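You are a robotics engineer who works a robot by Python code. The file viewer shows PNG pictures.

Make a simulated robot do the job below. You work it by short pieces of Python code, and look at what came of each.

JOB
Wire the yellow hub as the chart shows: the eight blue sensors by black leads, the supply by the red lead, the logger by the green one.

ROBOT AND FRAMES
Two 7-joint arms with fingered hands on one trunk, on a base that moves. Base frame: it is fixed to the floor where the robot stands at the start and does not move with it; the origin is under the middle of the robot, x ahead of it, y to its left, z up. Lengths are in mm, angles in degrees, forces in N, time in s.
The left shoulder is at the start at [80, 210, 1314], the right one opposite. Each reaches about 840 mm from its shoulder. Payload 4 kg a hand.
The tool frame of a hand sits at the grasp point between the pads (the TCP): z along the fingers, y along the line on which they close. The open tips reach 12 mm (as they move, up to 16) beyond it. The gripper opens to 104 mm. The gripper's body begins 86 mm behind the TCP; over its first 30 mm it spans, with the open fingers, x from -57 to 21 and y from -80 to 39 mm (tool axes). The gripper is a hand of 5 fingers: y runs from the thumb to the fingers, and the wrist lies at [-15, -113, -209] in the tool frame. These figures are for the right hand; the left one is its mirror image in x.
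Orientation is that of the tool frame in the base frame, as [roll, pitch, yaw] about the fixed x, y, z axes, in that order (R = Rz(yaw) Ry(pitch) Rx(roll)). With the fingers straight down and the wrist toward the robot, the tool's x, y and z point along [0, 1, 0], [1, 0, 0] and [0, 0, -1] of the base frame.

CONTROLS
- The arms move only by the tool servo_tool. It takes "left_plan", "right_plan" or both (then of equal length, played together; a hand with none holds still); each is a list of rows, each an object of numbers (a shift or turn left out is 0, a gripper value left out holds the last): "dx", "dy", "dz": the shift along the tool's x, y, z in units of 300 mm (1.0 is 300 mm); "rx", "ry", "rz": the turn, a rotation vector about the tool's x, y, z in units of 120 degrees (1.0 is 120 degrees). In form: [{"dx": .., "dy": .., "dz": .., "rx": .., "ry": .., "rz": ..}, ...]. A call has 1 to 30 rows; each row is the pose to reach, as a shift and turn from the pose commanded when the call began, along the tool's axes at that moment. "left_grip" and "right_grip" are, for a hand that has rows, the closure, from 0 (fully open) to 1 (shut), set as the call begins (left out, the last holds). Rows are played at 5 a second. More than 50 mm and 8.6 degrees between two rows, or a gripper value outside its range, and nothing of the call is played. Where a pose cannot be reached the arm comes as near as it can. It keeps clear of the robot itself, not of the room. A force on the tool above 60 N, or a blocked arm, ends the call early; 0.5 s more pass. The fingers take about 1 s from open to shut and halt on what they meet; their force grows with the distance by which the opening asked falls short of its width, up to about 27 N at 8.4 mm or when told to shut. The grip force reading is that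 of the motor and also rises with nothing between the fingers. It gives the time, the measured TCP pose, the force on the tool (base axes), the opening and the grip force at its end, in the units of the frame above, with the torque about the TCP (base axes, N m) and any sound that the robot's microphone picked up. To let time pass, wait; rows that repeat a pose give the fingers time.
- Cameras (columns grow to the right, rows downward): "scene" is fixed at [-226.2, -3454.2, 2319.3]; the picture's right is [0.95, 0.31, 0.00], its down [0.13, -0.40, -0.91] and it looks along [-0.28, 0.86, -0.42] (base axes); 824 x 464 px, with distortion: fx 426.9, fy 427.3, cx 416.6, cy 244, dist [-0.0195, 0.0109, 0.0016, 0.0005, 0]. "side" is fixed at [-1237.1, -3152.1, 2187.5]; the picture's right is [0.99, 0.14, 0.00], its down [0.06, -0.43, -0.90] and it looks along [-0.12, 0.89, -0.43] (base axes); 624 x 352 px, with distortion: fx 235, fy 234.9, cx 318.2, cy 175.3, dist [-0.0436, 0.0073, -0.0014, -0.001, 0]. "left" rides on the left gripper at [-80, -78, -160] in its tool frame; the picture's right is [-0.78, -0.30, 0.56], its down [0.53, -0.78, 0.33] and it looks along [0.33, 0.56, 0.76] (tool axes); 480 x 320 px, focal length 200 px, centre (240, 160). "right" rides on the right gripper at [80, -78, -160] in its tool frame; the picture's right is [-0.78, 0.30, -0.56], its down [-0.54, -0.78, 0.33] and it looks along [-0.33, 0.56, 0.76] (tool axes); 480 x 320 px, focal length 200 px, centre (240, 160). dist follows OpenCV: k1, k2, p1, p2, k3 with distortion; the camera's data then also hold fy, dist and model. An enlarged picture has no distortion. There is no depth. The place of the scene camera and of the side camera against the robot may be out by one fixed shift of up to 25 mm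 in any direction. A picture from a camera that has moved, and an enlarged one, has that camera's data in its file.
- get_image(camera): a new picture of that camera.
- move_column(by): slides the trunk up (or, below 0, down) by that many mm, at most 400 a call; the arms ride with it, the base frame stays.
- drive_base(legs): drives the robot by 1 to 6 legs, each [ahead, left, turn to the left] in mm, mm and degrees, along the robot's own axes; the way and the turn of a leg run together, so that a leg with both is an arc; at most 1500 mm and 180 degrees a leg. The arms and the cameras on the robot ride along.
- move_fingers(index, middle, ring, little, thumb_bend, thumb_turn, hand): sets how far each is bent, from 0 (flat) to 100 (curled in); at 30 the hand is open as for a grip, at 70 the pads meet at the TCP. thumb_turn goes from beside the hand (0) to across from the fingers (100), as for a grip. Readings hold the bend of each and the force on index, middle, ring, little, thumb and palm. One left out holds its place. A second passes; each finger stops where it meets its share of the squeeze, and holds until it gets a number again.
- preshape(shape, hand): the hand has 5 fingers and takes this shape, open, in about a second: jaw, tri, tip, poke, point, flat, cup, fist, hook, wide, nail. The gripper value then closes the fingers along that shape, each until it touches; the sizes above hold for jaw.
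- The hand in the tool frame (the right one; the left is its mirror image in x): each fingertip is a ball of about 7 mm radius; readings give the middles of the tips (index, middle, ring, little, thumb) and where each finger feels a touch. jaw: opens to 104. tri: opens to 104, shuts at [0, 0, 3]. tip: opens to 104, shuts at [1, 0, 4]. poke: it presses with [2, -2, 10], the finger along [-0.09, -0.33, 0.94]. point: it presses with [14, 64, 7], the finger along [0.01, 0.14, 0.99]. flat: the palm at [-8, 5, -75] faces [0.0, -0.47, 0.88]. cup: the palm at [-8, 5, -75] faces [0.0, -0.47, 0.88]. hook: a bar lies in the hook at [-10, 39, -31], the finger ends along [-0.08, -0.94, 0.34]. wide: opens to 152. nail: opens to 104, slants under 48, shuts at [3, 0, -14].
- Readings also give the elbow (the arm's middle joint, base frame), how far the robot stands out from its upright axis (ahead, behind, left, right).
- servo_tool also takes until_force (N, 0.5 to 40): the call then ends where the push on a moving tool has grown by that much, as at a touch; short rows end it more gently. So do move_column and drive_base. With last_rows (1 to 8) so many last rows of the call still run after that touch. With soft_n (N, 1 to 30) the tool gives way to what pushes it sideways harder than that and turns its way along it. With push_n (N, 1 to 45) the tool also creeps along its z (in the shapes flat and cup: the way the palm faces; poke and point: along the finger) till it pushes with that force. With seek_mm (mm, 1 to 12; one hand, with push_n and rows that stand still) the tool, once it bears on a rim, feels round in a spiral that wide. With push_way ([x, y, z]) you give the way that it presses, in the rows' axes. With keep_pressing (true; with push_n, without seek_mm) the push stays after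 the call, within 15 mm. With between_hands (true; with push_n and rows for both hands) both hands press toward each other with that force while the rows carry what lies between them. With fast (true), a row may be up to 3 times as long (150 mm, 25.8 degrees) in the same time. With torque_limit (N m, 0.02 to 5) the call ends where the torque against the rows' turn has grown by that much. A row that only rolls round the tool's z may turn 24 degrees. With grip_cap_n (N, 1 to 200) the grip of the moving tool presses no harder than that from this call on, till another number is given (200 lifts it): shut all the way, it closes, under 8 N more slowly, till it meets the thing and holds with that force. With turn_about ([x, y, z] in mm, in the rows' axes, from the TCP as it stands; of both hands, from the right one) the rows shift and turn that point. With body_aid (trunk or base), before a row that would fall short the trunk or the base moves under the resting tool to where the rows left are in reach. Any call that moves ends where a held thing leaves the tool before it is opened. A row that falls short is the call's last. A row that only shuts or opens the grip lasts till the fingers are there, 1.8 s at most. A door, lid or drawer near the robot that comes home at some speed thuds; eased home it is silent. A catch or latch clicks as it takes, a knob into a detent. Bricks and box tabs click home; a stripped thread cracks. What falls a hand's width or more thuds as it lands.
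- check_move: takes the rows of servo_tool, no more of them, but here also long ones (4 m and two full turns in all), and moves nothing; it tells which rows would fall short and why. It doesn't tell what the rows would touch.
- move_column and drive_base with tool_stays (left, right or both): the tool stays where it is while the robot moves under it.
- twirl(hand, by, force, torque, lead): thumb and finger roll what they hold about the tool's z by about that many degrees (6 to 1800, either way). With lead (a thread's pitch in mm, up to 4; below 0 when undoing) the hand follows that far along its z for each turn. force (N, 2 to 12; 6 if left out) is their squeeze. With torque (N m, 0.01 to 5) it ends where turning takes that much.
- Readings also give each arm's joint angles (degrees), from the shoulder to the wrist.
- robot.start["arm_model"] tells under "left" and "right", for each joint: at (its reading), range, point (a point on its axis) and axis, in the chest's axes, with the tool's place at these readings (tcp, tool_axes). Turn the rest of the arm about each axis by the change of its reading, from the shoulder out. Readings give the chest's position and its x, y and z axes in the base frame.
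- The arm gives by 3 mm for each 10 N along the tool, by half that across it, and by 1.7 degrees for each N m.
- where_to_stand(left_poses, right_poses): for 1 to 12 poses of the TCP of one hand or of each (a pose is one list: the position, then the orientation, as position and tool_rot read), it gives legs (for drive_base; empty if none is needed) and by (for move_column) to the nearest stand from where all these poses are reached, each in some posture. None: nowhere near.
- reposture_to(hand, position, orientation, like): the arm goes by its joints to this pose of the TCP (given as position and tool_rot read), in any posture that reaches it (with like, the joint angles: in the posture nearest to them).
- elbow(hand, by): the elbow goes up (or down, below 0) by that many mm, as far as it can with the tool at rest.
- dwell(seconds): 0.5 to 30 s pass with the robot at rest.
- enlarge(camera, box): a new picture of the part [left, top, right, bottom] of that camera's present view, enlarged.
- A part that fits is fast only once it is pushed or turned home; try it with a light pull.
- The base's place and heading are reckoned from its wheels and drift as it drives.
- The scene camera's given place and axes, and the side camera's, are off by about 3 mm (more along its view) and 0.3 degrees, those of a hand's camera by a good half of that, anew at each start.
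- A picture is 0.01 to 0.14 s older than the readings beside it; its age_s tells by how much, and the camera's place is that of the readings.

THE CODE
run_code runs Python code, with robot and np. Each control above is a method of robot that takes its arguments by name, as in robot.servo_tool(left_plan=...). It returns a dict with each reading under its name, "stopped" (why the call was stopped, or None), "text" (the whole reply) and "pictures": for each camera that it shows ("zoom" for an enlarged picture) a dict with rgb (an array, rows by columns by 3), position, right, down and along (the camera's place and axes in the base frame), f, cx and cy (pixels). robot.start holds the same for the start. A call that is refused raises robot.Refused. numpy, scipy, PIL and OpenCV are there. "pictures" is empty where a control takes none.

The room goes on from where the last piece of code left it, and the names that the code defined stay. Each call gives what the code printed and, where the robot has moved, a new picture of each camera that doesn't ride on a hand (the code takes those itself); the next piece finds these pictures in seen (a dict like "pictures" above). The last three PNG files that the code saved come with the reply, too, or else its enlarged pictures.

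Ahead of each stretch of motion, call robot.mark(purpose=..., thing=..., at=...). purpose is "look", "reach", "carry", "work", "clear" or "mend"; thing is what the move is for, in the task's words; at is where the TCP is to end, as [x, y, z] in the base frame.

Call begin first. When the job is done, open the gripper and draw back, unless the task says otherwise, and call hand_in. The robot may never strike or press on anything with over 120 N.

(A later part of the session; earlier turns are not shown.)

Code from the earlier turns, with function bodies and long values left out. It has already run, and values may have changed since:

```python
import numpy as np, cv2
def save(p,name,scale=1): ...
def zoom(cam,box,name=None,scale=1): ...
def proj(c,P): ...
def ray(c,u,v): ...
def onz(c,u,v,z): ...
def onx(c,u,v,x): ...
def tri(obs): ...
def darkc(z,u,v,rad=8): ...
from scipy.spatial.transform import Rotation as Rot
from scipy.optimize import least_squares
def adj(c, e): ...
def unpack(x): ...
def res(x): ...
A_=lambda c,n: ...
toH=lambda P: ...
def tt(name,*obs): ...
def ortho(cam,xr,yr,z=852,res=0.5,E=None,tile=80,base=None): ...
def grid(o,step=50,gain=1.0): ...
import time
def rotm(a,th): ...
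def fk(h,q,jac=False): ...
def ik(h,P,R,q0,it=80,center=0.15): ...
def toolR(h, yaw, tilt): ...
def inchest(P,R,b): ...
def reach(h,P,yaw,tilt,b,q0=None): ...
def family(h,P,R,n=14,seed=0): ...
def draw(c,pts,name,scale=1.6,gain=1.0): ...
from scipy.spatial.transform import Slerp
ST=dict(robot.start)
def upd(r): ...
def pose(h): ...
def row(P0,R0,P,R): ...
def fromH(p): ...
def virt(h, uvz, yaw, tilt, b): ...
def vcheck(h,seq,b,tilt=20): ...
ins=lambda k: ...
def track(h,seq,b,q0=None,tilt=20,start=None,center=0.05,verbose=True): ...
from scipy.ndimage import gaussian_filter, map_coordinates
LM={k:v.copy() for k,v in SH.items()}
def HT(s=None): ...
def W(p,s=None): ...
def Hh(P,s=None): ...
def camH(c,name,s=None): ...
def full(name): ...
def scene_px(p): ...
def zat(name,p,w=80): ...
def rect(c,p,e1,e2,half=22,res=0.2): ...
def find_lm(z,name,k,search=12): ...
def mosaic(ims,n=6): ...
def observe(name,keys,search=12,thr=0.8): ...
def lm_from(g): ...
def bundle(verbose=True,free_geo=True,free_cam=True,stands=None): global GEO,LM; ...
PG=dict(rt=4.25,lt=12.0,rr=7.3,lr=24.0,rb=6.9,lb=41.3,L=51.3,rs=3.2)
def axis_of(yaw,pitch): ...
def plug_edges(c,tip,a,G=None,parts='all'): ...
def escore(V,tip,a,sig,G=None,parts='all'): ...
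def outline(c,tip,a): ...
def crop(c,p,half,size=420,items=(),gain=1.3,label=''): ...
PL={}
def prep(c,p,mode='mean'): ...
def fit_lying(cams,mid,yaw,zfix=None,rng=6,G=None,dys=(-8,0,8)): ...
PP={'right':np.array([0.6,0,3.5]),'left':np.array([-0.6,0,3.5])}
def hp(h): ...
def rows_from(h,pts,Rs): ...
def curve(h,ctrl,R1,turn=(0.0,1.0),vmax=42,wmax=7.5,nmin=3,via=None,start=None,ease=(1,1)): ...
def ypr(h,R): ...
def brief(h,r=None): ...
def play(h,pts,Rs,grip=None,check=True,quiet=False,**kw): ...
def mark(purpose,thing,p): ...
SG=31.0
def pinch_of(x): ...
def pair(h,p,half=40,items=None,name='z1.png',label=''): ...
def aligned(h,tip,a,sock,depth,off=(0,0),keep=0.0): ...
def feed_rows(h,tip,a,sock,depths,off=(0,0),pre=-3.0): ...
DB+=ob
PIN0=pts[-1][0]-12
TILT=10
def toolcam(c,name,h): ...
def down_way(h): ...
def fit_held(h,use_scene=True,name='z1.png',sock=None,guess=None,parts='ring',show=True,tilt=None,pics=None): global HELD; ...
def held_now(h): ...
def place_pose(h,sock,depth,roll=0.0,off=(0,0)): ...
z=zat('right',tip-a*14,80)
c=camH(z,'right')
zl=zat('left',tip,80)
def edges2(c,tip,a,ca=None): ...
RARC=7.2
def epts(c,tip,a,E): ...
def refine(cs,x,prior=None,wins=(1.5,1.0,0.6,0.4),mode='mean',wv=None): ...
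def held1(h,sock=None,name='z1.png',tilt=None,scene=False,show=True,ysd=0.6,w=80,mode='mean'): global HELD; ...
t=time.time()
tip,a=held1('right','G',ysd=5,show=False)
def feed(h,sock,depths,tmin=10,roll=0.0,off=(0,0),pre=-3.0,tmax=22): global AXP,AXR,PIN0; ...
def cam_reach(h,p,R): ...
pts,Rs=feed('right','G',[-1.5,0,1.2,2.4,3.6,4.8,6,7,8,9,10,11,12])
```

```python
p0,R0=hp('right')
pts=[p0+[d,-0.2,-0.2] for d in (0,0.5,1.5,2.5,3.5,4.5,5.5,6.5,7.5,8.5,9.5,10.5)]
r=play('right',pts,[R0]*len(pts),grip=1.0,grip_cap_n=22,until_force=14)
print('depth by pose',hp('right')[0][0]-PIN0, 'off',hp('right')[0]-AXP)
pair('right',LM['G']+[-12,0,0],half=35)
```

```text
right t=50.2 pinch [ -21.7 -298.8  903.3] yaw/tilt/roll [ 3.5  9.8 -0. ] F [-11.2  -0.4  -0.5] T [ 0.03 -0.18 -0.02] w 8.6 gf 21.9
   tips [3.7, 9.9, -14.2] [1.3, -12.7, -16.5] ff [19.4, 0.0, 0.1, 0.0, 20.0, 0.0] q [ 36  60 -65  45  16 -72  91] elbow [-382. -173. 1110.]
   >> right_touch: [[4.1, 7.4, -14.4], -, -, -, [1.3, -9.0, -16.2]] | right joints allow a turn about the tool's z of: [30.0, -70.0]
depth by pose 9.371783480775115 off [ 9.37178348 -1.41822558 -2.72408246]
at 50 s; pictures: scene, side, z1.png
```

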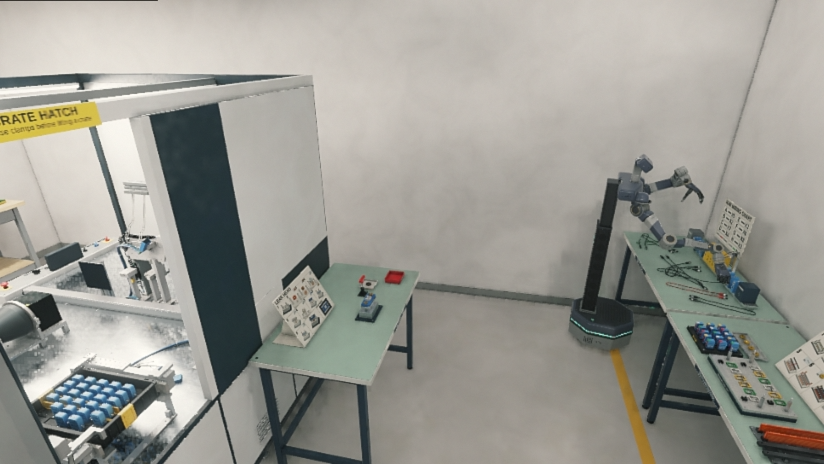

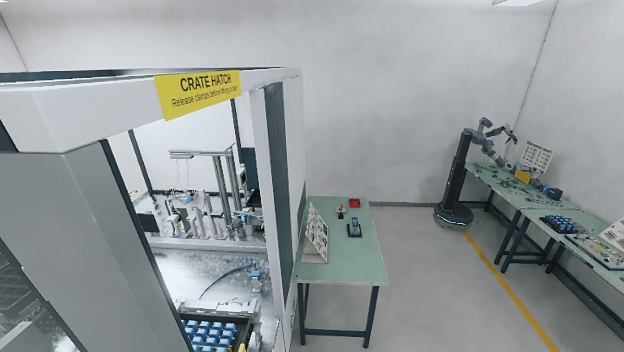

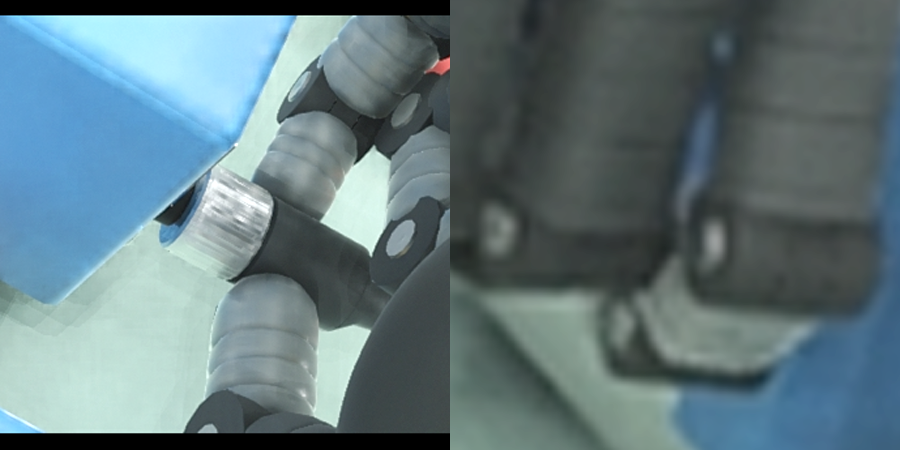

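```python
def seated_fit(h,sock,depth0,show=True,name='z1.png',parts=None):
    c=camH(zat(h,LM[sock]+[-12,0,0],80),h); best=None
    def prior(x):
        a=axis_of(x[3],x[4]); tip=x[:3]+15*a; q=tip+a*(0-tip[0])/a[0]-LM[sock]; return np.array([q[1]/0.7,q[2]/0.7,x[3]/8,x[4]/8])
    V=prep(c,LM[sock],'mean'); ds=np.arange(0,13.1,1.0)
    sc=[escore(V,LM[sock]+[d,0,0],np.array([1.,0,0]),0.8,None,'all') for d in ds]
    fits=[refine([c],np.r_[LM[sock]+[ds[i]-15,0,0],0,0],prior,wins=(1.5,0.8,0.5)) for i in np.argsort(sc)[::-1][:2]]
    x,good,sd,M=max(fits,key=lambda f:f[1]); a=axis_of(x[3],x[4]); tip=x[:3]+15*a
    print(sock,'seat: tip-socket',(tip-LM[sock]).round(1),'yaw,pitch',x[3:].round(1),'good %.2f'%good,'sd',sd.round(1))
    th=np.linspace(0,2*np.pi,30); ex=[(LM[sock]+np.c_[0*th,4.8*np.cos(th),4.8*np.sin(th)],(0,255,255))]
    im=crop(c,tip-a*18,30,400,outline(c,tip,a)+ex,label=sock)
    if show: save(np.hstack([im,crop(c,tip-a*18,30,400)]),name)
    return tip,a,im
_=seated_fit('right','G',7)
r=upd(robot.dwell(seconds=0.5)) if False else None
```

```text
G seat: tip-socket [6.5 0.9 0.2] yaw,pitch [4.2 3.4] good 0.46 sd [0.2 0.3 0.6 0.5 0.9]
at 54 s; pictures: z1.png
```

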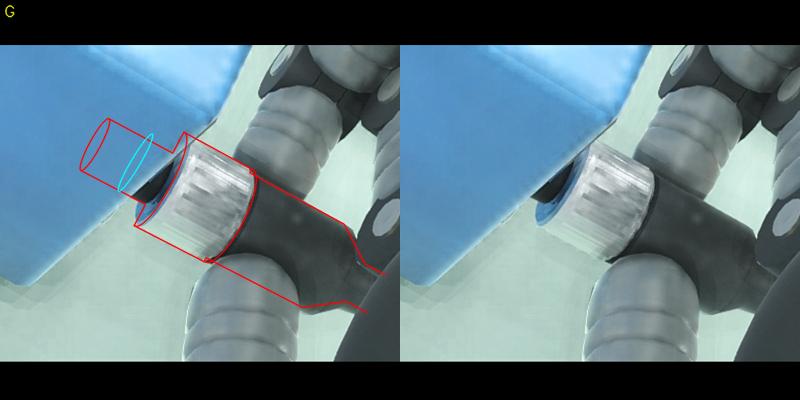

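```python
p0,R0=hp('right')
pts=[p0+d for d in ([0,0.9,0.8],[0.3,1.8,1.5],[1,2.0,1.7],[2,2.1,1.8],[3,2.2,1.9],[4,2.3,2.0],[5,2.4,2.1],[6,2.5,2.2],[7,2.6,2.3])]
r=play('right',pts,[R0]*len(pts),grip=1.0,grip_cap_n=200,until_force=9)
print('depth by pose',hp('right')[0][0]-PIN0, 'off',hp('right')[0]-AXP)
_=seated_fit('right','G',9)
```

```text
right t=58.7 pinch [ -19.  -296.1  904.2] yaw/tilt/roll [ 3.6  9.6 -0.1] F [-5.5 -0.8 -0.4] T [-0.02 -0.1  -0.02] w 8.0 gf 27.0
   tips [3.7, 9.9, -14.2] [2.5, -13.0, -16.3] ff [26.8, 0.0, 0.1, 0.1, 25.4, 0.0] q [ 36  61 -65  45  15 -72  91] elbow [-376. -169. 1108.]
   >> right_touch: [[3.8, 7.3, -13.0], -, -, -, [2.5, -8.8, -16.0]] | right joints allow a turn about the tool's z of: [30.0, -120.0] | heard: snap | stopped in row 9 (right hand): the force on the tool changed by as much as was asked; the commanded pose now lies on the row's line, as far along as the tool got
depth by pose 12.082826697623638 off [12.0828267   1.33263766 -1.82216411]
G seat: tip-socket [11.3 -0.4  0.3] yaw,pitch [0.4 0.6] good 0.35 sd [0.2 0.3 0.7 0.5 0.9]
at 59 s; pictures: scene, side, z1.png
```

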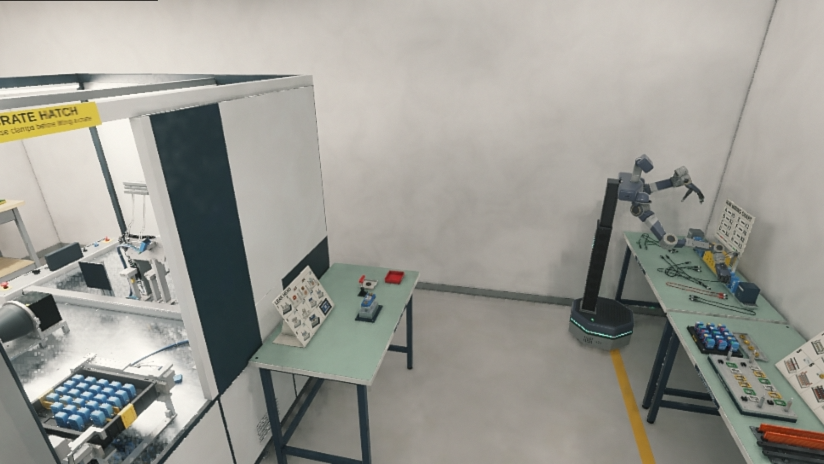

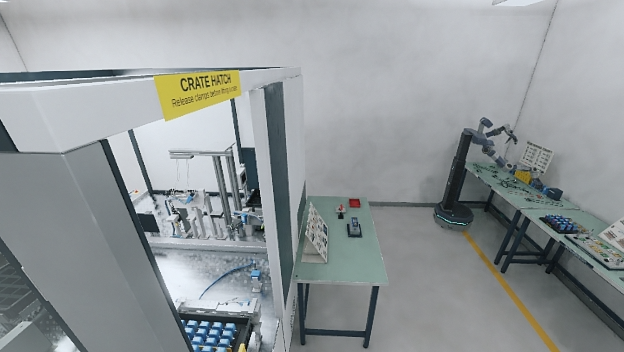

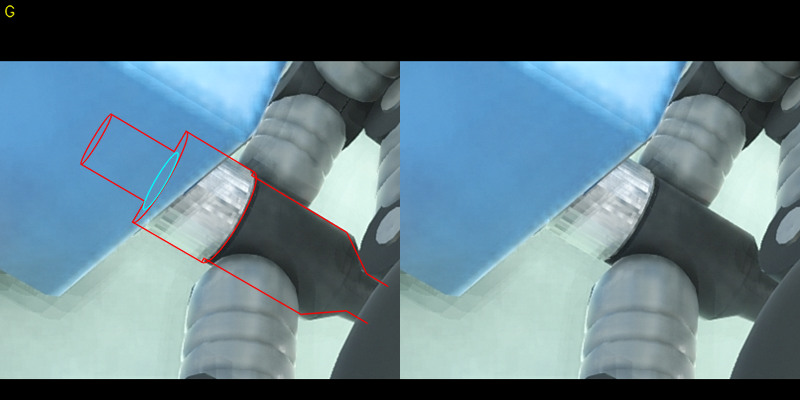

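```python
p0,R0=hp('right')
pts=[p0+[-d,0,0] for d in (1.5,2.7,3.6,3.6,3.6)]
r=play('right',pts,[R0]*len(pts))
_=seated_fit('right','G',11)
```

```text
right t=59.9 pinch [ -18.9 -296.5  904.5] yaw/tilt/roll [4.3 9.8 0.3] F [ 2.6 -1.7 -1.6] T [ 0.06  0.09 -0.05] w 7.7 gf 26.8
   tips [3.7, 9.9, -14.2] [4.6, -12.8, -16.0] ff [26.2, 0.0, 0.1, 0.0, 24.0, 0.0] q [ 37  60 -65  46  15 -73  91] elbow [-380. -172. 1107.]
   >> left_mean force: [-0.22, -0.25, -0.54] | right_mean force: [2.4, -1.97, -1.25] | right_touch: [[4.3, 6.8, -14.0], -, -, -, [2.7, -8.3, -16.6]] | right joints allow a turn about the tool's z of: [30.0, -120.0]
G seat: tip-socket [11.4  0.4 -0.5] yaw,pitch [-0.6 -0.8] good 0.35 sd [0.2 0.4 0.8 0.5 0.8]
at 60 s; pictures: scene, side, z1.png
```

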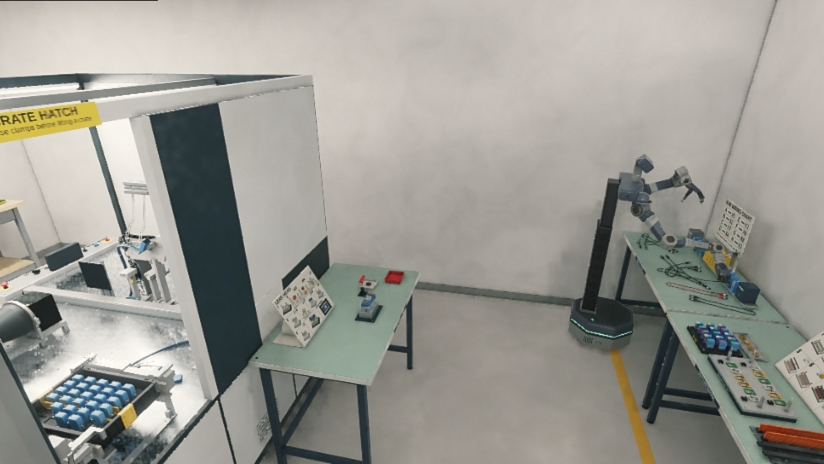

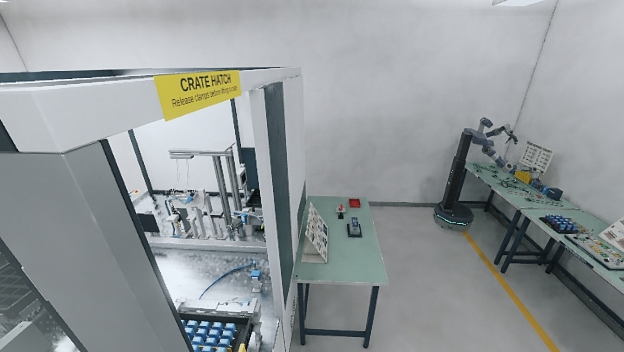

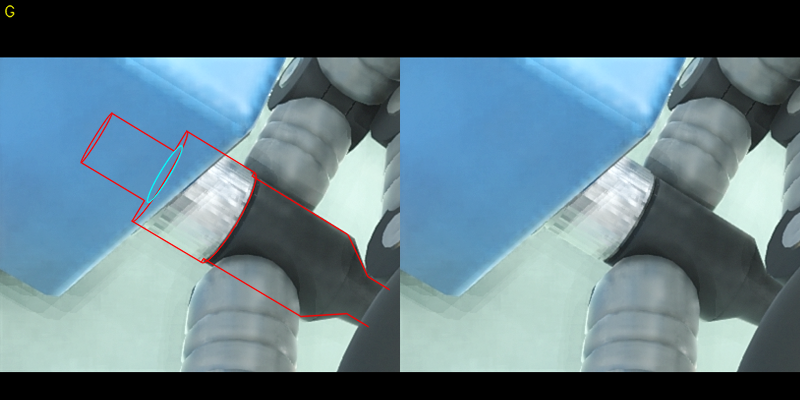

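```python
SEATED={'G':'K5b'}
ZP=857.4
def orthoH(cam,ur,vr,z=852.5,res=0.5,tile=110):
    us=np.arange(ur[1],ur[0],-res); vs=np.arange(vr[1],vr[0],-res); U,V=np.meshgrid(us,vs,indexing='ij'); P=np.stack([U,V,np.full_like(U,z)],-1)
    c0=camH(full(cam),cam); H,W_=c0['rgb'].shape[:2]; front=((P-c0['position'])@c0['along'])>10
    uv=proj(c0,P); out=np.zeros(U.shape+(3,),np.uint8); done=~front|(uv[...,0]<0)|(uv[...,0]>W_-1)|(uv[...,1]<0)|(uv[...,1]>H-1)
    tw=tile if cam!='scene' else 136; th=int(tw*H/W_)
    for it in range(40):
        if (~done).sum()<50: break
        m=~done; t=uv[...,1][m].min(); band=m&(uv[...,1]<t+th-6); l=uv[...,0][band].min()
        l2=int(np.clip(l-3,0,W_-tw)); t2=int(np.clip(t-3,0,H-th))
        zc=camH(zoom(cam,[l2,t2,l2+tw,t2+th]),cam); q=proj(zc,P).astype(np.float32); h,w=zc['rgb'].shape[:2]
        ok=~done&(q[...,0]>=0)&(q[...,0]<=w-1)&(q[...,1]>=0)&(q[...,1]<=h-1)
        im=cv2.remap(zc['rgb'],q[...,0],q[...,1],cv2.INTER_CUBIC); out[ok]=im[ok]; done|=ok
        done|=(uv[...,0]>=l2-1)&(uv[...,0]<=l2+tw*0.8)&(uv[...,1]>=t2-1)&(uv[...,1]<=t2+th*0.8)
    return dict(img=out,x1=ur[1],y1=vr[1],res=res,z=z)
def mapshow(o,name,items=(),gain=1.25):
    im=grid(o,gain=gain)
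    for it in items:
        P=np.atleast_2d(it[0]); q=np.c_[(o['y1']-P[:,1])/o['res'],(o['x1']-P[:,0])/o['res']]
        cv2.polylines(im,[np.round(q*16).astype(np.int32)],False,it[1],1,cv2.LINE_AA,4)
    if name: save(im,name)
    return im
def plugline(x,col=(255,0,0)): a=axis_of(x[3],0); return ([x[:3]+25*a,x[:3]-25*a],col)
o=orthoH('scene',(-460,20),(-480,200),z=856,res=0.7); mapshow(o,'z1.png',[plugline(PL[k]) for k in PL if k not in SEATED.values()]);
```

```text
at 60 s; pictures: z1.png
```

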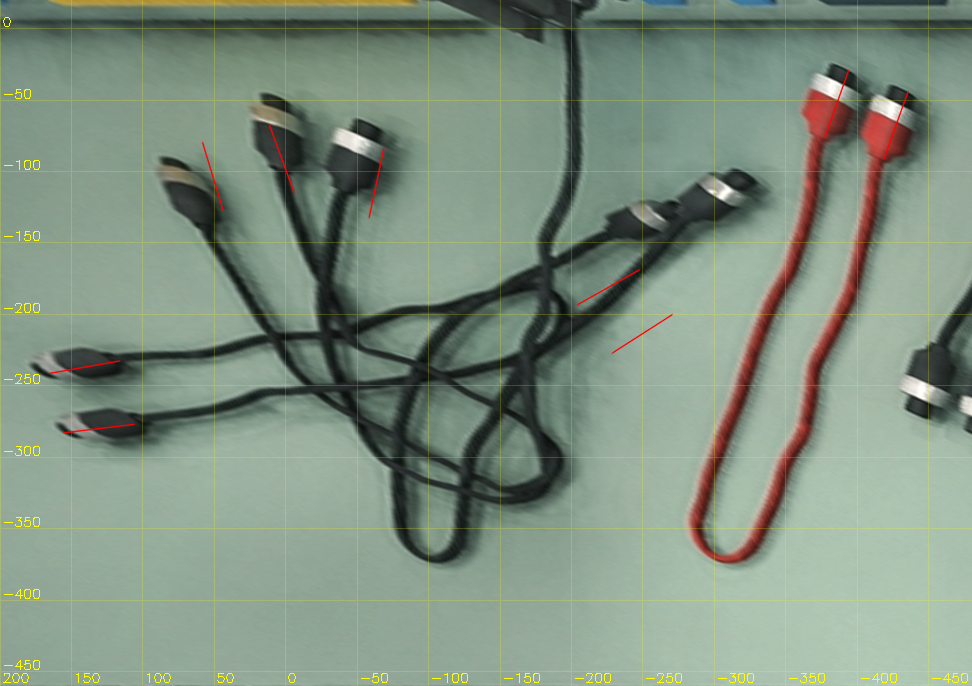

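```python
def scene_fit(k,u,v,yaw,rng=8):
    c=camH(zat('scene',[u,v,ZP],136),'scene'); x,sc=fit_lying([c],np.array([u,v,ZP]),yaw,zfix=ZP,rng=rng,dys=(-12,-6,0,6,12)); PL[k]=x; print(k,x.round(1),round(sc,2)); return x
for k,g_ in dict(K5a=(-88,-50,-12),K4b=(-70,7,18),K4a=(-112,69,35),K6a=(-132,-248,-80),K6b=(-116,-303,-68),K3a=(-236,146,98),K3b=(-277,128,96)).items(): scene_fit(k,*g_,rng=6)
GOPEN=0.775
def release_to(h,ctrl,R1,turn=(0.12,0.95),grip=GOPEN,up=None,**kw):
    """open, then leave on one curve"""
    p0,R0=hp(h); pts,Rs=curve(h,ctrl,R1,turn=turn,**kw)
    return play(h,[p0,p0]+pts,[R0,R0]+Rs,grip=grip)
x=PL['K5a']; g=pinch_of(x); Rg=toolR('right',x[3],TILT); p0,_=hp('right')
mark('reach','black lead, second plug (for X8)',g)
r=release_to('right',[p0+[-6,0,70],p0+[-30,0,90],g+[0,0,110],g+[0,0,30]],Rg)
save(full('right'),'z1.png',2)
```

```text
K5a [-90.9 -52.8 857.4 -19.8  -0.4] 0.48
K4b [-74.9   1.9 857.4   2.5   0.2] 0.5
K4a [-117.3   64.1  857.4   24.8    0.4] 0.5
K6a [-134.7 -255.2  857.4  -68.    -1.1] 0.28
K6b [-118.5 -305.2  857.4  -54.2    0.3] 0.41
K3a [-236.4  141.4  857.4  102.4    1.9] 0.44
K3b [-278.5  122.9  857.4  102.4    2.5] 0.42
right t=63.8 pinch [-97.5 -48.3 889.7] yaw/tilt/roll [-19.7  10.    0.2] F [-0.  -0.4  0.1] T [-0.01  0.02  0.  ] w 24.1 gf 0.1
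   tips [1.9, 18.3, -14.4] [2.7, -19.7, -14.8] ff [0.1, 0.0, 0.0, 0.0, 0.1, 0.1] q [  19   50  -71   68   15 -113  140] elbow [-353. -100. 1066.]
   >> right joints allow a turn about the tool's z of: [40.0, -360.0]
at 64 s; pictures: scene, side, z1.png
```

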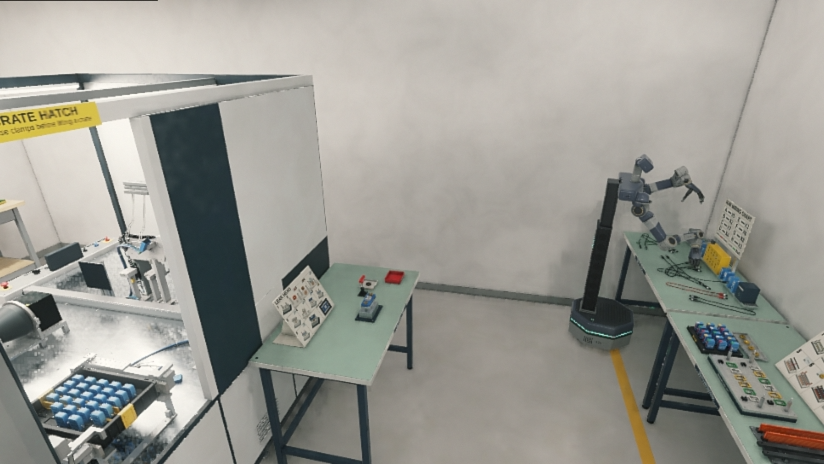

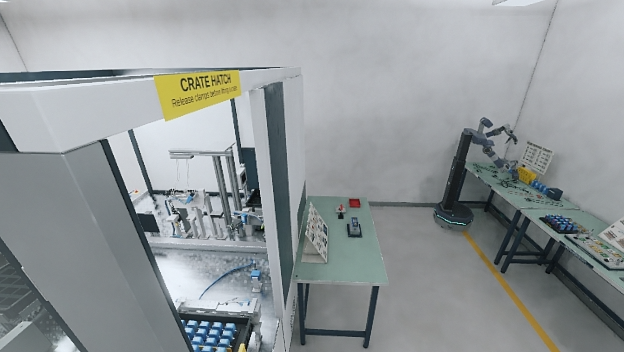

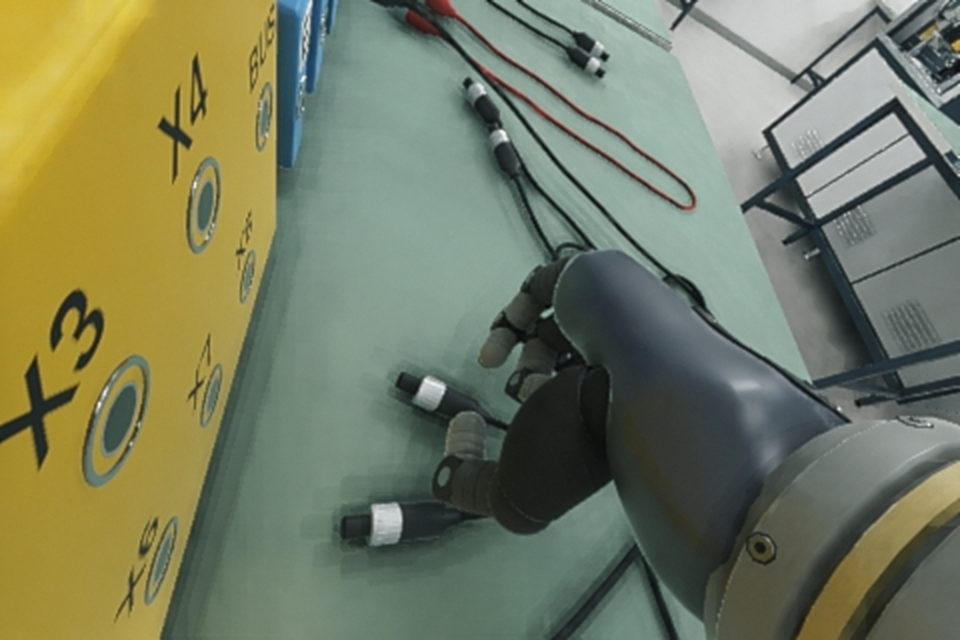

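```python
def lying_fit(k,h,guess=None,scene=True,rng=4,w=90):
    x0=PL[k] if guess is None else np.array([guess[0],guess[1],ZP,guess[2],0.])
    c=camH(zat(h,x0[:3],w),h); cs=[c]+([camH(zat('scene',x0[:3],136),'scene')] if scene else [])
    x,sc=fit_lying(cs,x0[:3],x0[3],zfix=ZP,rng=rng)
    y=np.r_[x[:3]+10*axis_of(x[3],x[4]),x[3:]]
    def prior(y): return np.array([(y[2]-10*np.sin(np.radians(y[4]))-ZP)/0.5,y[4]/1.5])
    y,good,sd,M=refine([c],y,prior,wins=(1.0,0.5),mode='min'); x2=np.r_[y[:3]-10*axis_of(y[3],y[4]),y[3:]]
    print(k,'two views',x.round(1),round(sc,2),'| hand camera',x2.round(1),'good %.2f'%good); PL[k]=(x+x2)/2 if scene else x2
    a=axis_of(PL[k][3],PL[k][4]); return crop(c,PL[k][:3],38,330,outline(c,PL[k][:3]+25*a,a),label=k)
def hand_caps(h,w):
    """capsules (a,b,r) of the nail pinch in the tool frame, at a gap of w"""
    d=(w-25.4)/2; s=1 if h=='right' else -1
    C=[((1.9,19.7+d,-14.7),(1.5,37.9+d,-16.6),7.4),((1.5,37.9+d,-16.6),(3,52+0.6*d,-37.8),8.2),((3,52+0.6*d,-37.8),(13,30,-76),9.5),
       ((2.5,-20.9-d,-15.3),(0.5,-41.5-d,-20.6),8.8),((0.5,-41.5-d,-20.6),(0,-44-0.6*d,-52),10),((0,-44-0.6*d,-52),(0,-35,-100),16),
       ((-9,4.6,-31.6),(-9,31.3,-32.4),8),((-9,31.3,-32.4),(-7,30,-76),9),((-26,2,-40),(-27,28,-38),8),((-27,28,-38),(-27,28,-78),9),((-40,0,-48),(-44,22,-50),8),((-44,22,-50),(-46,22,-84),8),
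       ((10,25,-82),(-44,20,-88),13),((-14,0,-105),(-15,-55,-140),33),((-15,-65,-145),(-15,-113,-209),46),((84,-85,-169),(84,-85,-169),19),((20,-90,-175),(80,-84,-168),7)]
    return [(np.array(a)*[s,1,1],np.array(b)*[s,1,1],r) for a,b,r in C]
CAPN=['index tip','index mid','index base','thumb tip','thumb mid','thumb base','middle','middle base','ring','ring base','little','little base','knuckles','palm','wrist','camera','cam arm']
def hand_pts(h,p,R,w):
    P=[];Rr=[];I=[]
    for i,(a,b,r) in enumerate(hand_caps(h,w)):
        for t in np.linspace(0,1,7): P.append(p+R@(a+t*(b-a)-PP[h])); Rr.append(r); I.append(i)
    return np.array(P),np.array(Rr),np.array(I)
def plug_pts(tip,a):
    s=np.arange(2,50,2.); r=np.interp(s,[0,10.9,11,23,23.1,40,46,50],[4.2,4.2,7.65,7.65,7.05,7.05,3.4,3.2]); return tip-s[:,None]*a,r
def boxes():
    z0=850; B={'hub':((0,58),(-124,124),(z0,1009)),'chart':((68,78),(-211,211),(1031,1336)),'rail':((-2,92),(-520,520),(z0,866)),'supply':((0,84),(409,492),(z0,974)),'logger':((0,84),(-492,-409),(z0,974)),'postL':((62,82),(135,160),(z0,1035)),'postR':((62,82),(-160,-135),(z0,1035)),'table':((-459,195),(-630,630),(820,849.6)),'wallL':((-2000,400),(655,900),(0,3000))}
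    for k in 'ABCDEFGH': B[k]=((0,61),(LM[k][1]-14,LM[k][1]+14),(z0,950.5))
    return B
def clear(h,p,R,w,skip=(),table=False,top=3):
    P,Rr,I=hand_pts(h,p,R,w); out=[]
    for k,b in boxes().items():
        if k=='table' and not table: continue
        b=np.array(b,float); d=np.linalg.norm(np.maximum(0,np.maximum(b[:,0]-P,P-b[:,1])),axis=1)-Rr; out.append((round(float(d.min()),1),k,CAPN[I[d.argmin()]]))
    it=[('in '+k,LM[k]+[11,0,0],np.array([1.,0,0])) for k in SEATED]+[(k,x[:3]+25*axis_of(x[3],0),axis_of(x[3],0)) for k,x in PL.items() if k not in SEATED.values()]
    for k,tip,a in it:
        if k in skip: continue
        Q,r=plug_pts(tip,a); D=np.linalg.norm(P[:,None]-Q[None],axis=2)-Rr[:,None]-r[None]; i=np.unravel_index(D.argmin(),D.shape)[0]; out.append((round(float(D.min()),1),k,CAPN[I[i]]))
    return sorted(out)[:top]
ims=[lying_fit(k,'right') for k in ('K5a','K4b')]; save(mosaic(ims,2),'z1.png')
x=PL['K5a']; g=pinch_of(x); Rg=toolR('right',x[3],TILT)
print(clear('right',g,Rg,23.5,skip=('K5a',)))
print(clear('right',LM['X8']+[-19,0,0],toolR('right',0,10),24,skip=('K5a',)))
```

```text
K5a two views [-90.1 -53.2 857.3 -19.3  -1.7] 0.37 | hand camera [-90.8 -53.9 854.9 -19.4  -1.9] good 0.90
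K4b two views [-73.2   2.  857.1   4.3   0.2] 0.27 | hand camera [-74.    2.  855.4   4.3  -4.4] good 0.82
[(-2.1, 'K4b', 'thumb mid'), (2.7, 'hub', 'camera'), (61.3, 'K4a', 'thumb base')]
[(9.6, 'hub', 'index base'), (14.3, 'chart', 'camera'), (29.8, 'E', 'index base')]
at 64 s; pictures: z1.png
```

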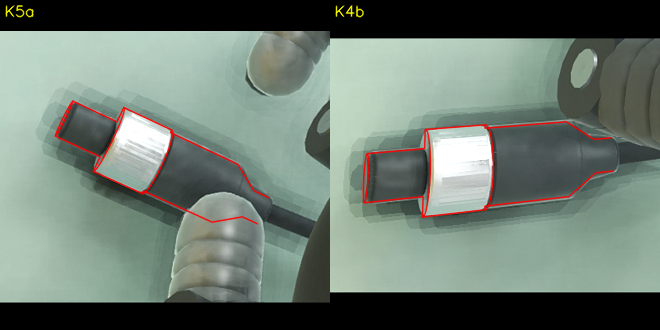

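```python
ob,ib=observe('right',['X4','X7','X6','BUS','X8'],search=5,thr=0.75); DB+=ob; bundle()
cal=[(k,camH(zat('right',PL[k][:3],80),'right')) for k in ('K5a','K4b')]
for k,c in cal:
    x=PL[k]; y=np.r_[x[:3]+10*axis_of(x[3],x[4]),x[3:]]
    y,good,sd,M=refine([c],y,lambda y:np.array([y[4]/50]),wins=(1.0,0.5,0.4),mode='mean'); a=axis_of(y[3],y[4]); print(k,(y[:3]-10*a).round(1),y[3:].round(1),good,sd.round(2))
    E,t,nq,wt=M[0]; q,_=epts(c,y[:3]+15*a,a,E); r=((t-q)*nq).sum(1)/(c['f']/((y[:3]-c['position'])@c['along']))
    print('   edge offsets by kind',[round(float(np.median(r[(E[:,4]==kk)&(wt>0.1)])),2) for kk in range(5)])
    m=(E[:,4]==4); print('   arc',r[m].round(2))
```

```text
right X4 0.51 [-0.6  0.4] | right X7 0.54 [1.6 4.8] | right X6 0.47 [0.6 4.6] | right BUS 0.5 [5.2 2.2] | right X8 0.53 [3.6 4.2] | 
n 98 rms 0.09 max 0.41 D GEO [ 42.95 904.73 967.65 103.87 919.66 949.67 173.76  61.93 449.71  23.09 950.14  -0.03] sd z 1.13
left [-0.05 -0.06 -0.02  1.16 -2.02 -0.95] [0.07 0.05 0.06 0.94 0.86 0.89]
right [ 0.16  0.1  -0.08  1.05 -0.46  0.44] [0.06 0.05 0.06 0.67 0.62 0.94]
HUB [ 981.88 -189.47    5.11    0.  ] [0.64 0.63 0.08] last pic noise [(('right', 14.8), [0.02, 0.0, -0.01, 0.23, -0.29, 0.17])]
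K5a [-90.9 -54.1 854.5] [-19.2  -1.7] 0.95 [0.19 0.23 0.67 0.36 0.75]
   edge offsets by kind [0.02, 0.17, 0.07, -0.06, 0.01]
   arc [ 0.08  0.06  0.02  0.    0.   -0.07 -0.02 -0.09 -0.1  -0.08  0.01  0.    0.1  -0.1  -0.03  0.01  0.1   0.11  0.09  0.1   0.1 ]
K4b [-73.9   2.  856.2] [ 4.3 -5.5] 0.875 [0.13 0.02 0.7  0.12 0.87]
   edge offsets by kind [0.06, 0.05, 0.06, -0.07, 0.01]
   arc [ 0.25  0.23  0.21  0.12  0.01 -0.03 -0.04  0.03 -0.08 -0.04 -0.2  -0.16 -0.07 -0.01 -0.01  0.01  0.03  0.1   0.21  0.25  0.28]
at 64 s; pictures: 409_zoom.png, 410_zoom.png, 411_zoom.png
```

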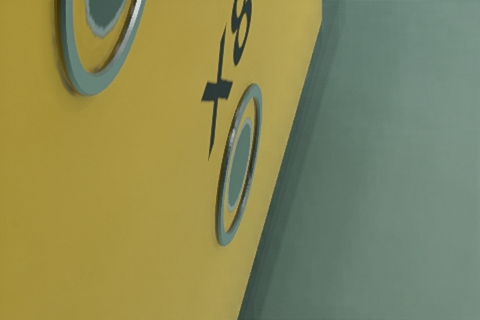

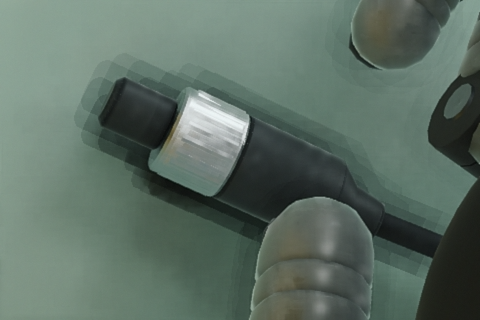

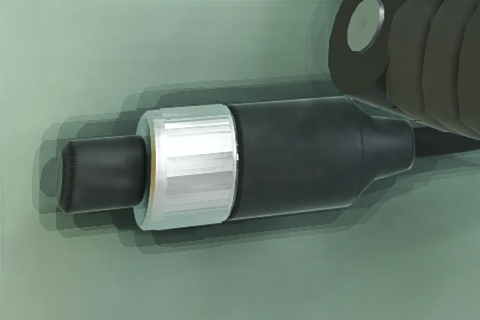

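```python
for it in range(4):
    offs=[]
    for k,c in cal:
        x=PL[k]; y=np.r_[x[:2]+10*axis_of(x[3],0)[:2],ZP,x[3],0]
        y,good,sd,M=refine([c],y,lambda y:np.array([(y[2]-ZP)/0.5,(y[2]-ZP)/0.5,(y[2]-ZP)/0.5,(y[2]-ZP)/0.5]*10+[y[4]/2]*10),wins=(1.0,0.5,0.4),mode='mean'); a=axis_of(y[3],y[4])
        E,t,nq,wt=M[0]; q,_=epts(c,y[:3]+15*a,a,E); r=((t-q)*nq).sum(1)/(c['f']/((y[:3]-c['position'])@c['along']))
        o_=[float(np.mean(r[(E[:,4]==kk)&(wt>0.1)&(abs(r)<0.45)])) for kk in range(5)]; offs.append(o_)
        if it==3: print(k,(y[:3]-10*a).round(1),y[3:].round(1),np.round(o_,2),r[E[:,4]==4].round(2))
    o_=np.mean(offs,0); PG['rt']+=o_[0]; PG['rr']+=o_[1]; PG['rb']+=o_[2]; PG['lr']+=o_[3]-o_[4]
print({k:round(float(v),2) for k,v in PG.items()})
for k,c in cal:
    x=PL[k]; y=np.r_[x[:3]+10*axis_of(x[3],x[4]),x[3:]]
    y,good,sd,M=refine([c],y,lambda y:np.array([y[4]/50]),wins=(1.0,0.5,0.4),mode='mean'); a=axis_of(y[3],y[4]); print('free',k,(y[:3]-10*a).round(1),y[3:].round(1),good,sd.round(2))
save(cal[1][1],'z1.png',1)
```

```text
K5a [-90.3 -53.  857.4] [-18.5  -0. ] [-0.02  0.03 -0.03  0.01  0.01] [ 0.04  0.02 -0.01 -0.04 -0.   -0.07 -0.02 -0.07 -0.07 -0.05  0.05  0.04  0.13 -0.08 -0.02  0.01  0.08  0.06  0.04  0.04  0.05]
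K4b [-73.7   2.1 857.5] [ 4.2 -0.8] [ 0.02 -0.03  0.04 -0.15  0.02] [ 0.04  0.02  0.06  0.04 -0.04 -0.04 -0.    0.1   0.01  0.07 -0.09 -0.04  0.01  0.06  0.02 -0.   -0.02  0.    0.06  0.05  0.07]
{'rt': 4.17, 'lt': 10.85, 'rr': 7.66, 'lr': 22.14, 'rb': 7.05, 'lb': 40.2, 'L': 50.2, 'rs': 3.2}
free K5a [-90.3 -53.  857.4] [-18.4   0.4] 0.925 [0.16 0.17 0.52 0.3  0.65]
free K4b [-73.9   2.  857.2] [ 4.2 -1.4] 0.95 [0.11 0.02 0.51 0.11 0.73]
at 64 s; pictures: z1.png
```

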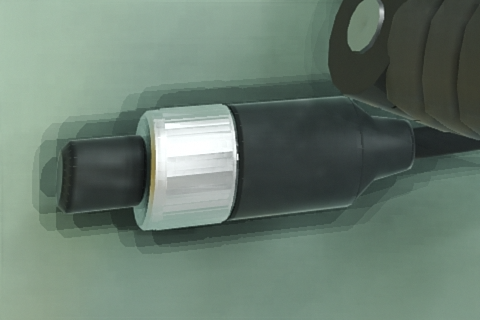

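```python
PG['lt']=10.8
PL['K5a']=np.array([-90.3,-53.0,ZP,-18.5,0]); PL['K4b']=np.array([-73.8,2.1,ZP,4.2,0])
x=PL['K5a']; a=axis_of(x[3],0); n=np.array([-a[1],a[0],0])
for tilt in (14,):
  for w in (23.5,20.5):
    for off in (0,-1.5,-3):
        for dy in (0,5):
            g=pinch_of(x)+off*n; print(w,off,dy,clear('right',g,toolR('right',x[3]+dy,tilt),w))
```

```text
23.5 0 0 [(-2.8, 'K4b', 'thumb mid'), (0.5, 'K5a', 'middle'), (15.2, 'hub', 'camera')]
23.5 0 5 [(-3.5, 'K4b', 'thumb mid'), (0.8, 'K5a', 'middle'), (20.6, 'hub', 'camera')]
23.5 -1.5 0 [(-1.4, 'K4b', 'thumb mid'), (1.1, 'K5a', 'middle'), (15.6, 'hub', 'camera')]
23.5 -1.5 5 [(-2.2, 'K4b', 'thumb mid'), (1.5, 'K5a', 'middle'), (21.0, 'hub', 'camera')]
23.5 -3 0 [(-0.1, 'K4b', 'thumb mid'), (0.5, 'K5a', 'thumb tip'), (16.0, 'hub', 'camera')]
23.5 -3 5 [(-0.8, 'K4b', 'thumb mid'), (0.5, 'K5a', 'thumb tip'), (21.4, 'hub', 'camera')]
20.5 0 0 [(-1.4, 'K4b', 'thumb mid'), (0.5, 'K5a', 'middle'), (15.2, 'hub', 'camera')]
20.5 0 5 [(-2.1, 'K4b', 'thumb mid'), (0.8, 'K5a', 'middle'), (20.6, 'hub', 'camera')]
20.5 -1.5 0 [(-0.1, 'K4b', 'thumb mid'), (0.5, 'K5a', 'thumb tip'), (15.6, 'hub', 'camera')]
20.5 -1.5 5 [(-0.8, 'K4b', 'thumb mid'), (0.5, 'K5a', 'thumb tip'), (21.0, 'hub', 'camera')]
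20.5 -3 0 [(-1.0, 'K5a', 'thumb tip'), (1.2, 'K4b', 'thumb mid'), (16.0, 'hub', 'camera')]
20.5 -3 5 [(-1.0, 'K5a', 'thumb tip'), (0.6, 'K4b', 'thumb mid'), (21.4, 'hub', 'camera')]
at 64 s; pictures: none, as the robot has not moved
```

```python
def descend(h,g,Rg,grip=None,until=3.5):
    p0,R0=hp(h); sl=Slerp([0,1],Rot.from_matrix([R0,Rg])); z0=p0[2]
    zs=list(np.arange(z0-3,864,-4.8))+[862,859.7,858,856.8,855.8]; n=max(1,sum(z>871 for z in zs))
    pts=[np.r_[p0[:2]+(g[:2]-p0[:2])*min(1,(i+1)/n),z] for i,z in enumerate(zs)]; Rs=[sl(min(1,(i+1)/n)).as_matrix() for i in range(len(zs))]
    return play(h,pts,Rs,grip=grip,until_force=until)
def shut(h,cap=12):
    r=upd(robot.servo_tool(**{h+'_plan':[{}],h+'_grip':1.0},grip_cap_n=cap,push_n=3,push_way=down_way(h))); brief(h,r); return r
TILT=14
g=pinch_of(x)-1.0*n; Rg=toolR('right',x[3]-2,TILT)
r=descend('right',g,Rg,grip=0.81)
if hp('right')[0][2]<859.6:
    shut('right'); tip,a=held1('right')
else: pair('right',g)
```

```text
right t=66.6 pinch [-96.  -53.8 858.5] yaw/tilt/roll [-20.7  14.   -0.4] F [-0.  -0.5  1.5] T [ 0.01  0.02 -0.02] w 19.7 gf 0.0
   tips [2.6, 17.6, -13.3] [3.7, -18.9, -14.4] ff [0.6, 0.0, 0.1, 0.0, 0.5, 0.0] q [  19   46  -72   66   11 -107  143] elbow [-368.  -91. 1049.]
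   >> right_touch: [[-2.1, 14.9, -7.1], -, -, -, [-1.8, -19.1, -6.3]] | right joints allow a turn about the tool's z of: [50.0, -360.0] | stopped in row 10 (right hand): the force on the tool changed by as much as was asked; the commanded pose now lies on the row's line, as far along as the tool got
right t=67.5 pinch [-96.1 -52.7 858. ] yaw/tilt/roll [-20.9  13.9  -0.4] F [0.3 0.5 0.5] T [ 0.03  0.01 -0.01] w 11.7 gf 8.8
   tips [4.0, 10.7, -13.6] [2.2, -13.8, -15.6] ff [6.1, 0.0, 0.1, 0.0, 5.9, 0.0] q [  19   46  -72   66   11 -107  143] elbow [-370.  -96. 1052.]
   >> right_touch: [[2.5, 7.2, -13.2], -, -, -, [3.1, -8.2, -15.9]] | right joints allow a turn about the tool's z of: [50.0, -360.0]
held: tip [-66.5 -61.7 857.3] yaw,pitch [-16.2  -2.4] good 0.80 sd [0.1 0.2 0.5 0.3 0.7] grip pt [ 0.   0.4 -0.6] s 31.2 in-hand yaw,pitch [-4.6 16.3]
at 68 s; pictures: scene, side, z1.png
```

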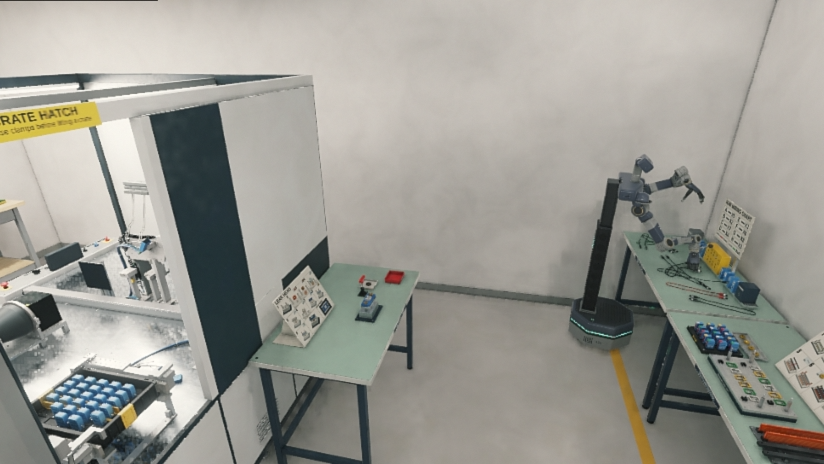

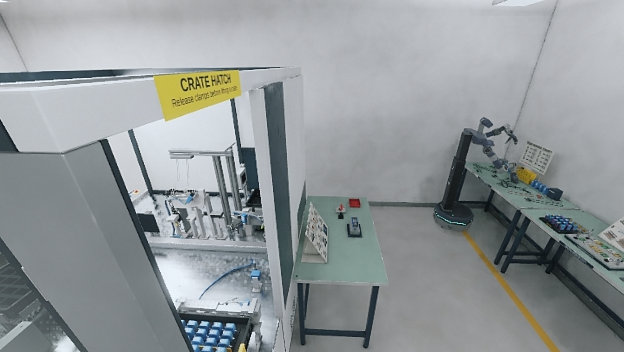

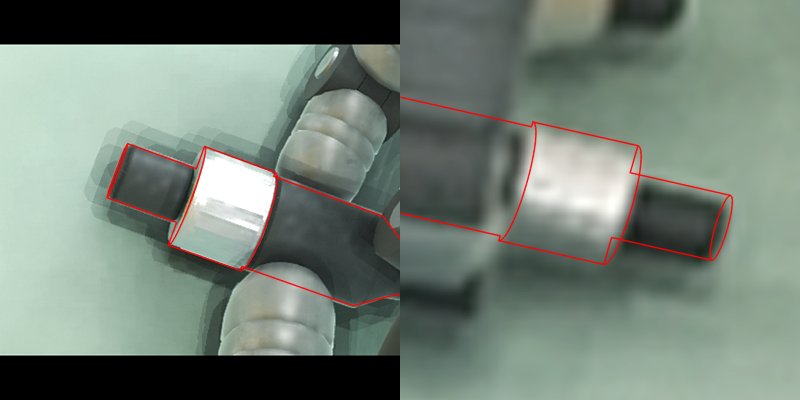

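```python
def place_pose(h,sock,depth,roll=0.0,tmin=10,tmax=20,pitch=None):
    sg=1 if h=='right' else -1; at=HELD['a']; inp=np.degrees(np.arctan2(at[2],at[0]*sg))
    R=toolR(h,0,float(np.clip(inp,tmin,tmax)) if pitch is None else pitch); a=R@at; R=Rot.from_euler('z',-np.arctan2(a[1],a[0])).as_matrix()@R
    R=Rot.from_euler('x',roll*sg,degrees=True).as_matrix()@R
    return LM[sock]+[depth,0,0]-R@(HELD['tip']-PP[h]),R
def pathclear(h,pts,Rs,w,skip=(),frm=0):
    out={}
    for i,(p,R) in enumerate(zip(pts,Rs)):
        if i<frm: continue
        for d,k,c in clear(h,p,R,w,skip,top=4):
            if k not in out or d<out[k][0]: out[k]=(d,k,c,i)
    return sorted(out.values())[:3]
def carry(h,k,sock,mid,roll=0.0,turn=(0.15,0.92),vmax=25,thing=None,gap=8,via=None,minclear=1.0,tmin=12,**kw):
    p0,_=hp(h); e,Re=place_pose(h,sock,-gap,roll,tmin=tmin)
    pts,Rs=curve(h,list(mid(p0,e))+[e],Re,turn=turn,vmax=vmax,via=via)
    pc=pathclear(h,pts,Rs,12,skip=(k,),frm=2); print('rows',len(pts),'path clearance',pc)
    if pc[0][0]<minclear: raise RuntimeError('too near')
    mark('carry',thing or 'plug to socket '+sock,e+[19,0,0])
    r=play(h,pts,Rs,**kw); return held1(h,sock)
tip,a=carry('right','K5a','X8',lambda p,e:[p+[0,0,40],e+[-25,0,2]],vmax=14,thing='black lead plug to hub socket X8')
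```

```text
rows 9 path clearance [(22.7, 'K4b', 'thumb mid', 2), (29.0, 'hub', 'thumb tip', 8), (43.8, 'rail', 'thumb tip', 8)]
right t=70.1 pinch [-37.7 -74.8 904.8] yaw/tilt/roll [-4.4 16.3  0.3] F [-0.5 -0.8 -0.9] T [-0.01 -0.03 -0.03] w 9.9 gf 5.3
   tips [4.3, 11.7, -13.3] [2.2, -13.8, -15.6] ff [5.1, 0.0, 0.1, 0.0, 5.3, 0.0] q [ 23  53 -74  68  11 -98 128] elbow [-358. -121. 1081.]
   >> right_touch: [[3.2, 6.6, -13.3], -, -, -, [3.1, -8.0, -14.2]] | right joints allow a turn about the tool's z of: [80.0, -360.0]
held: tip [ -8.2 -75.4 906.3] yaw,pitch [-1.8  0.3] good 0.75 sd [0.1 0.3 0.6 0.4 0.7] grip pt [ 0.  -0.3 -1.3] s 29.9 in-hand yaw,pitch [-2.7 15.9] tip-socket [-8.2 -0.2  1.6]
at 70 s; pictures: scene, side, z1.png
```

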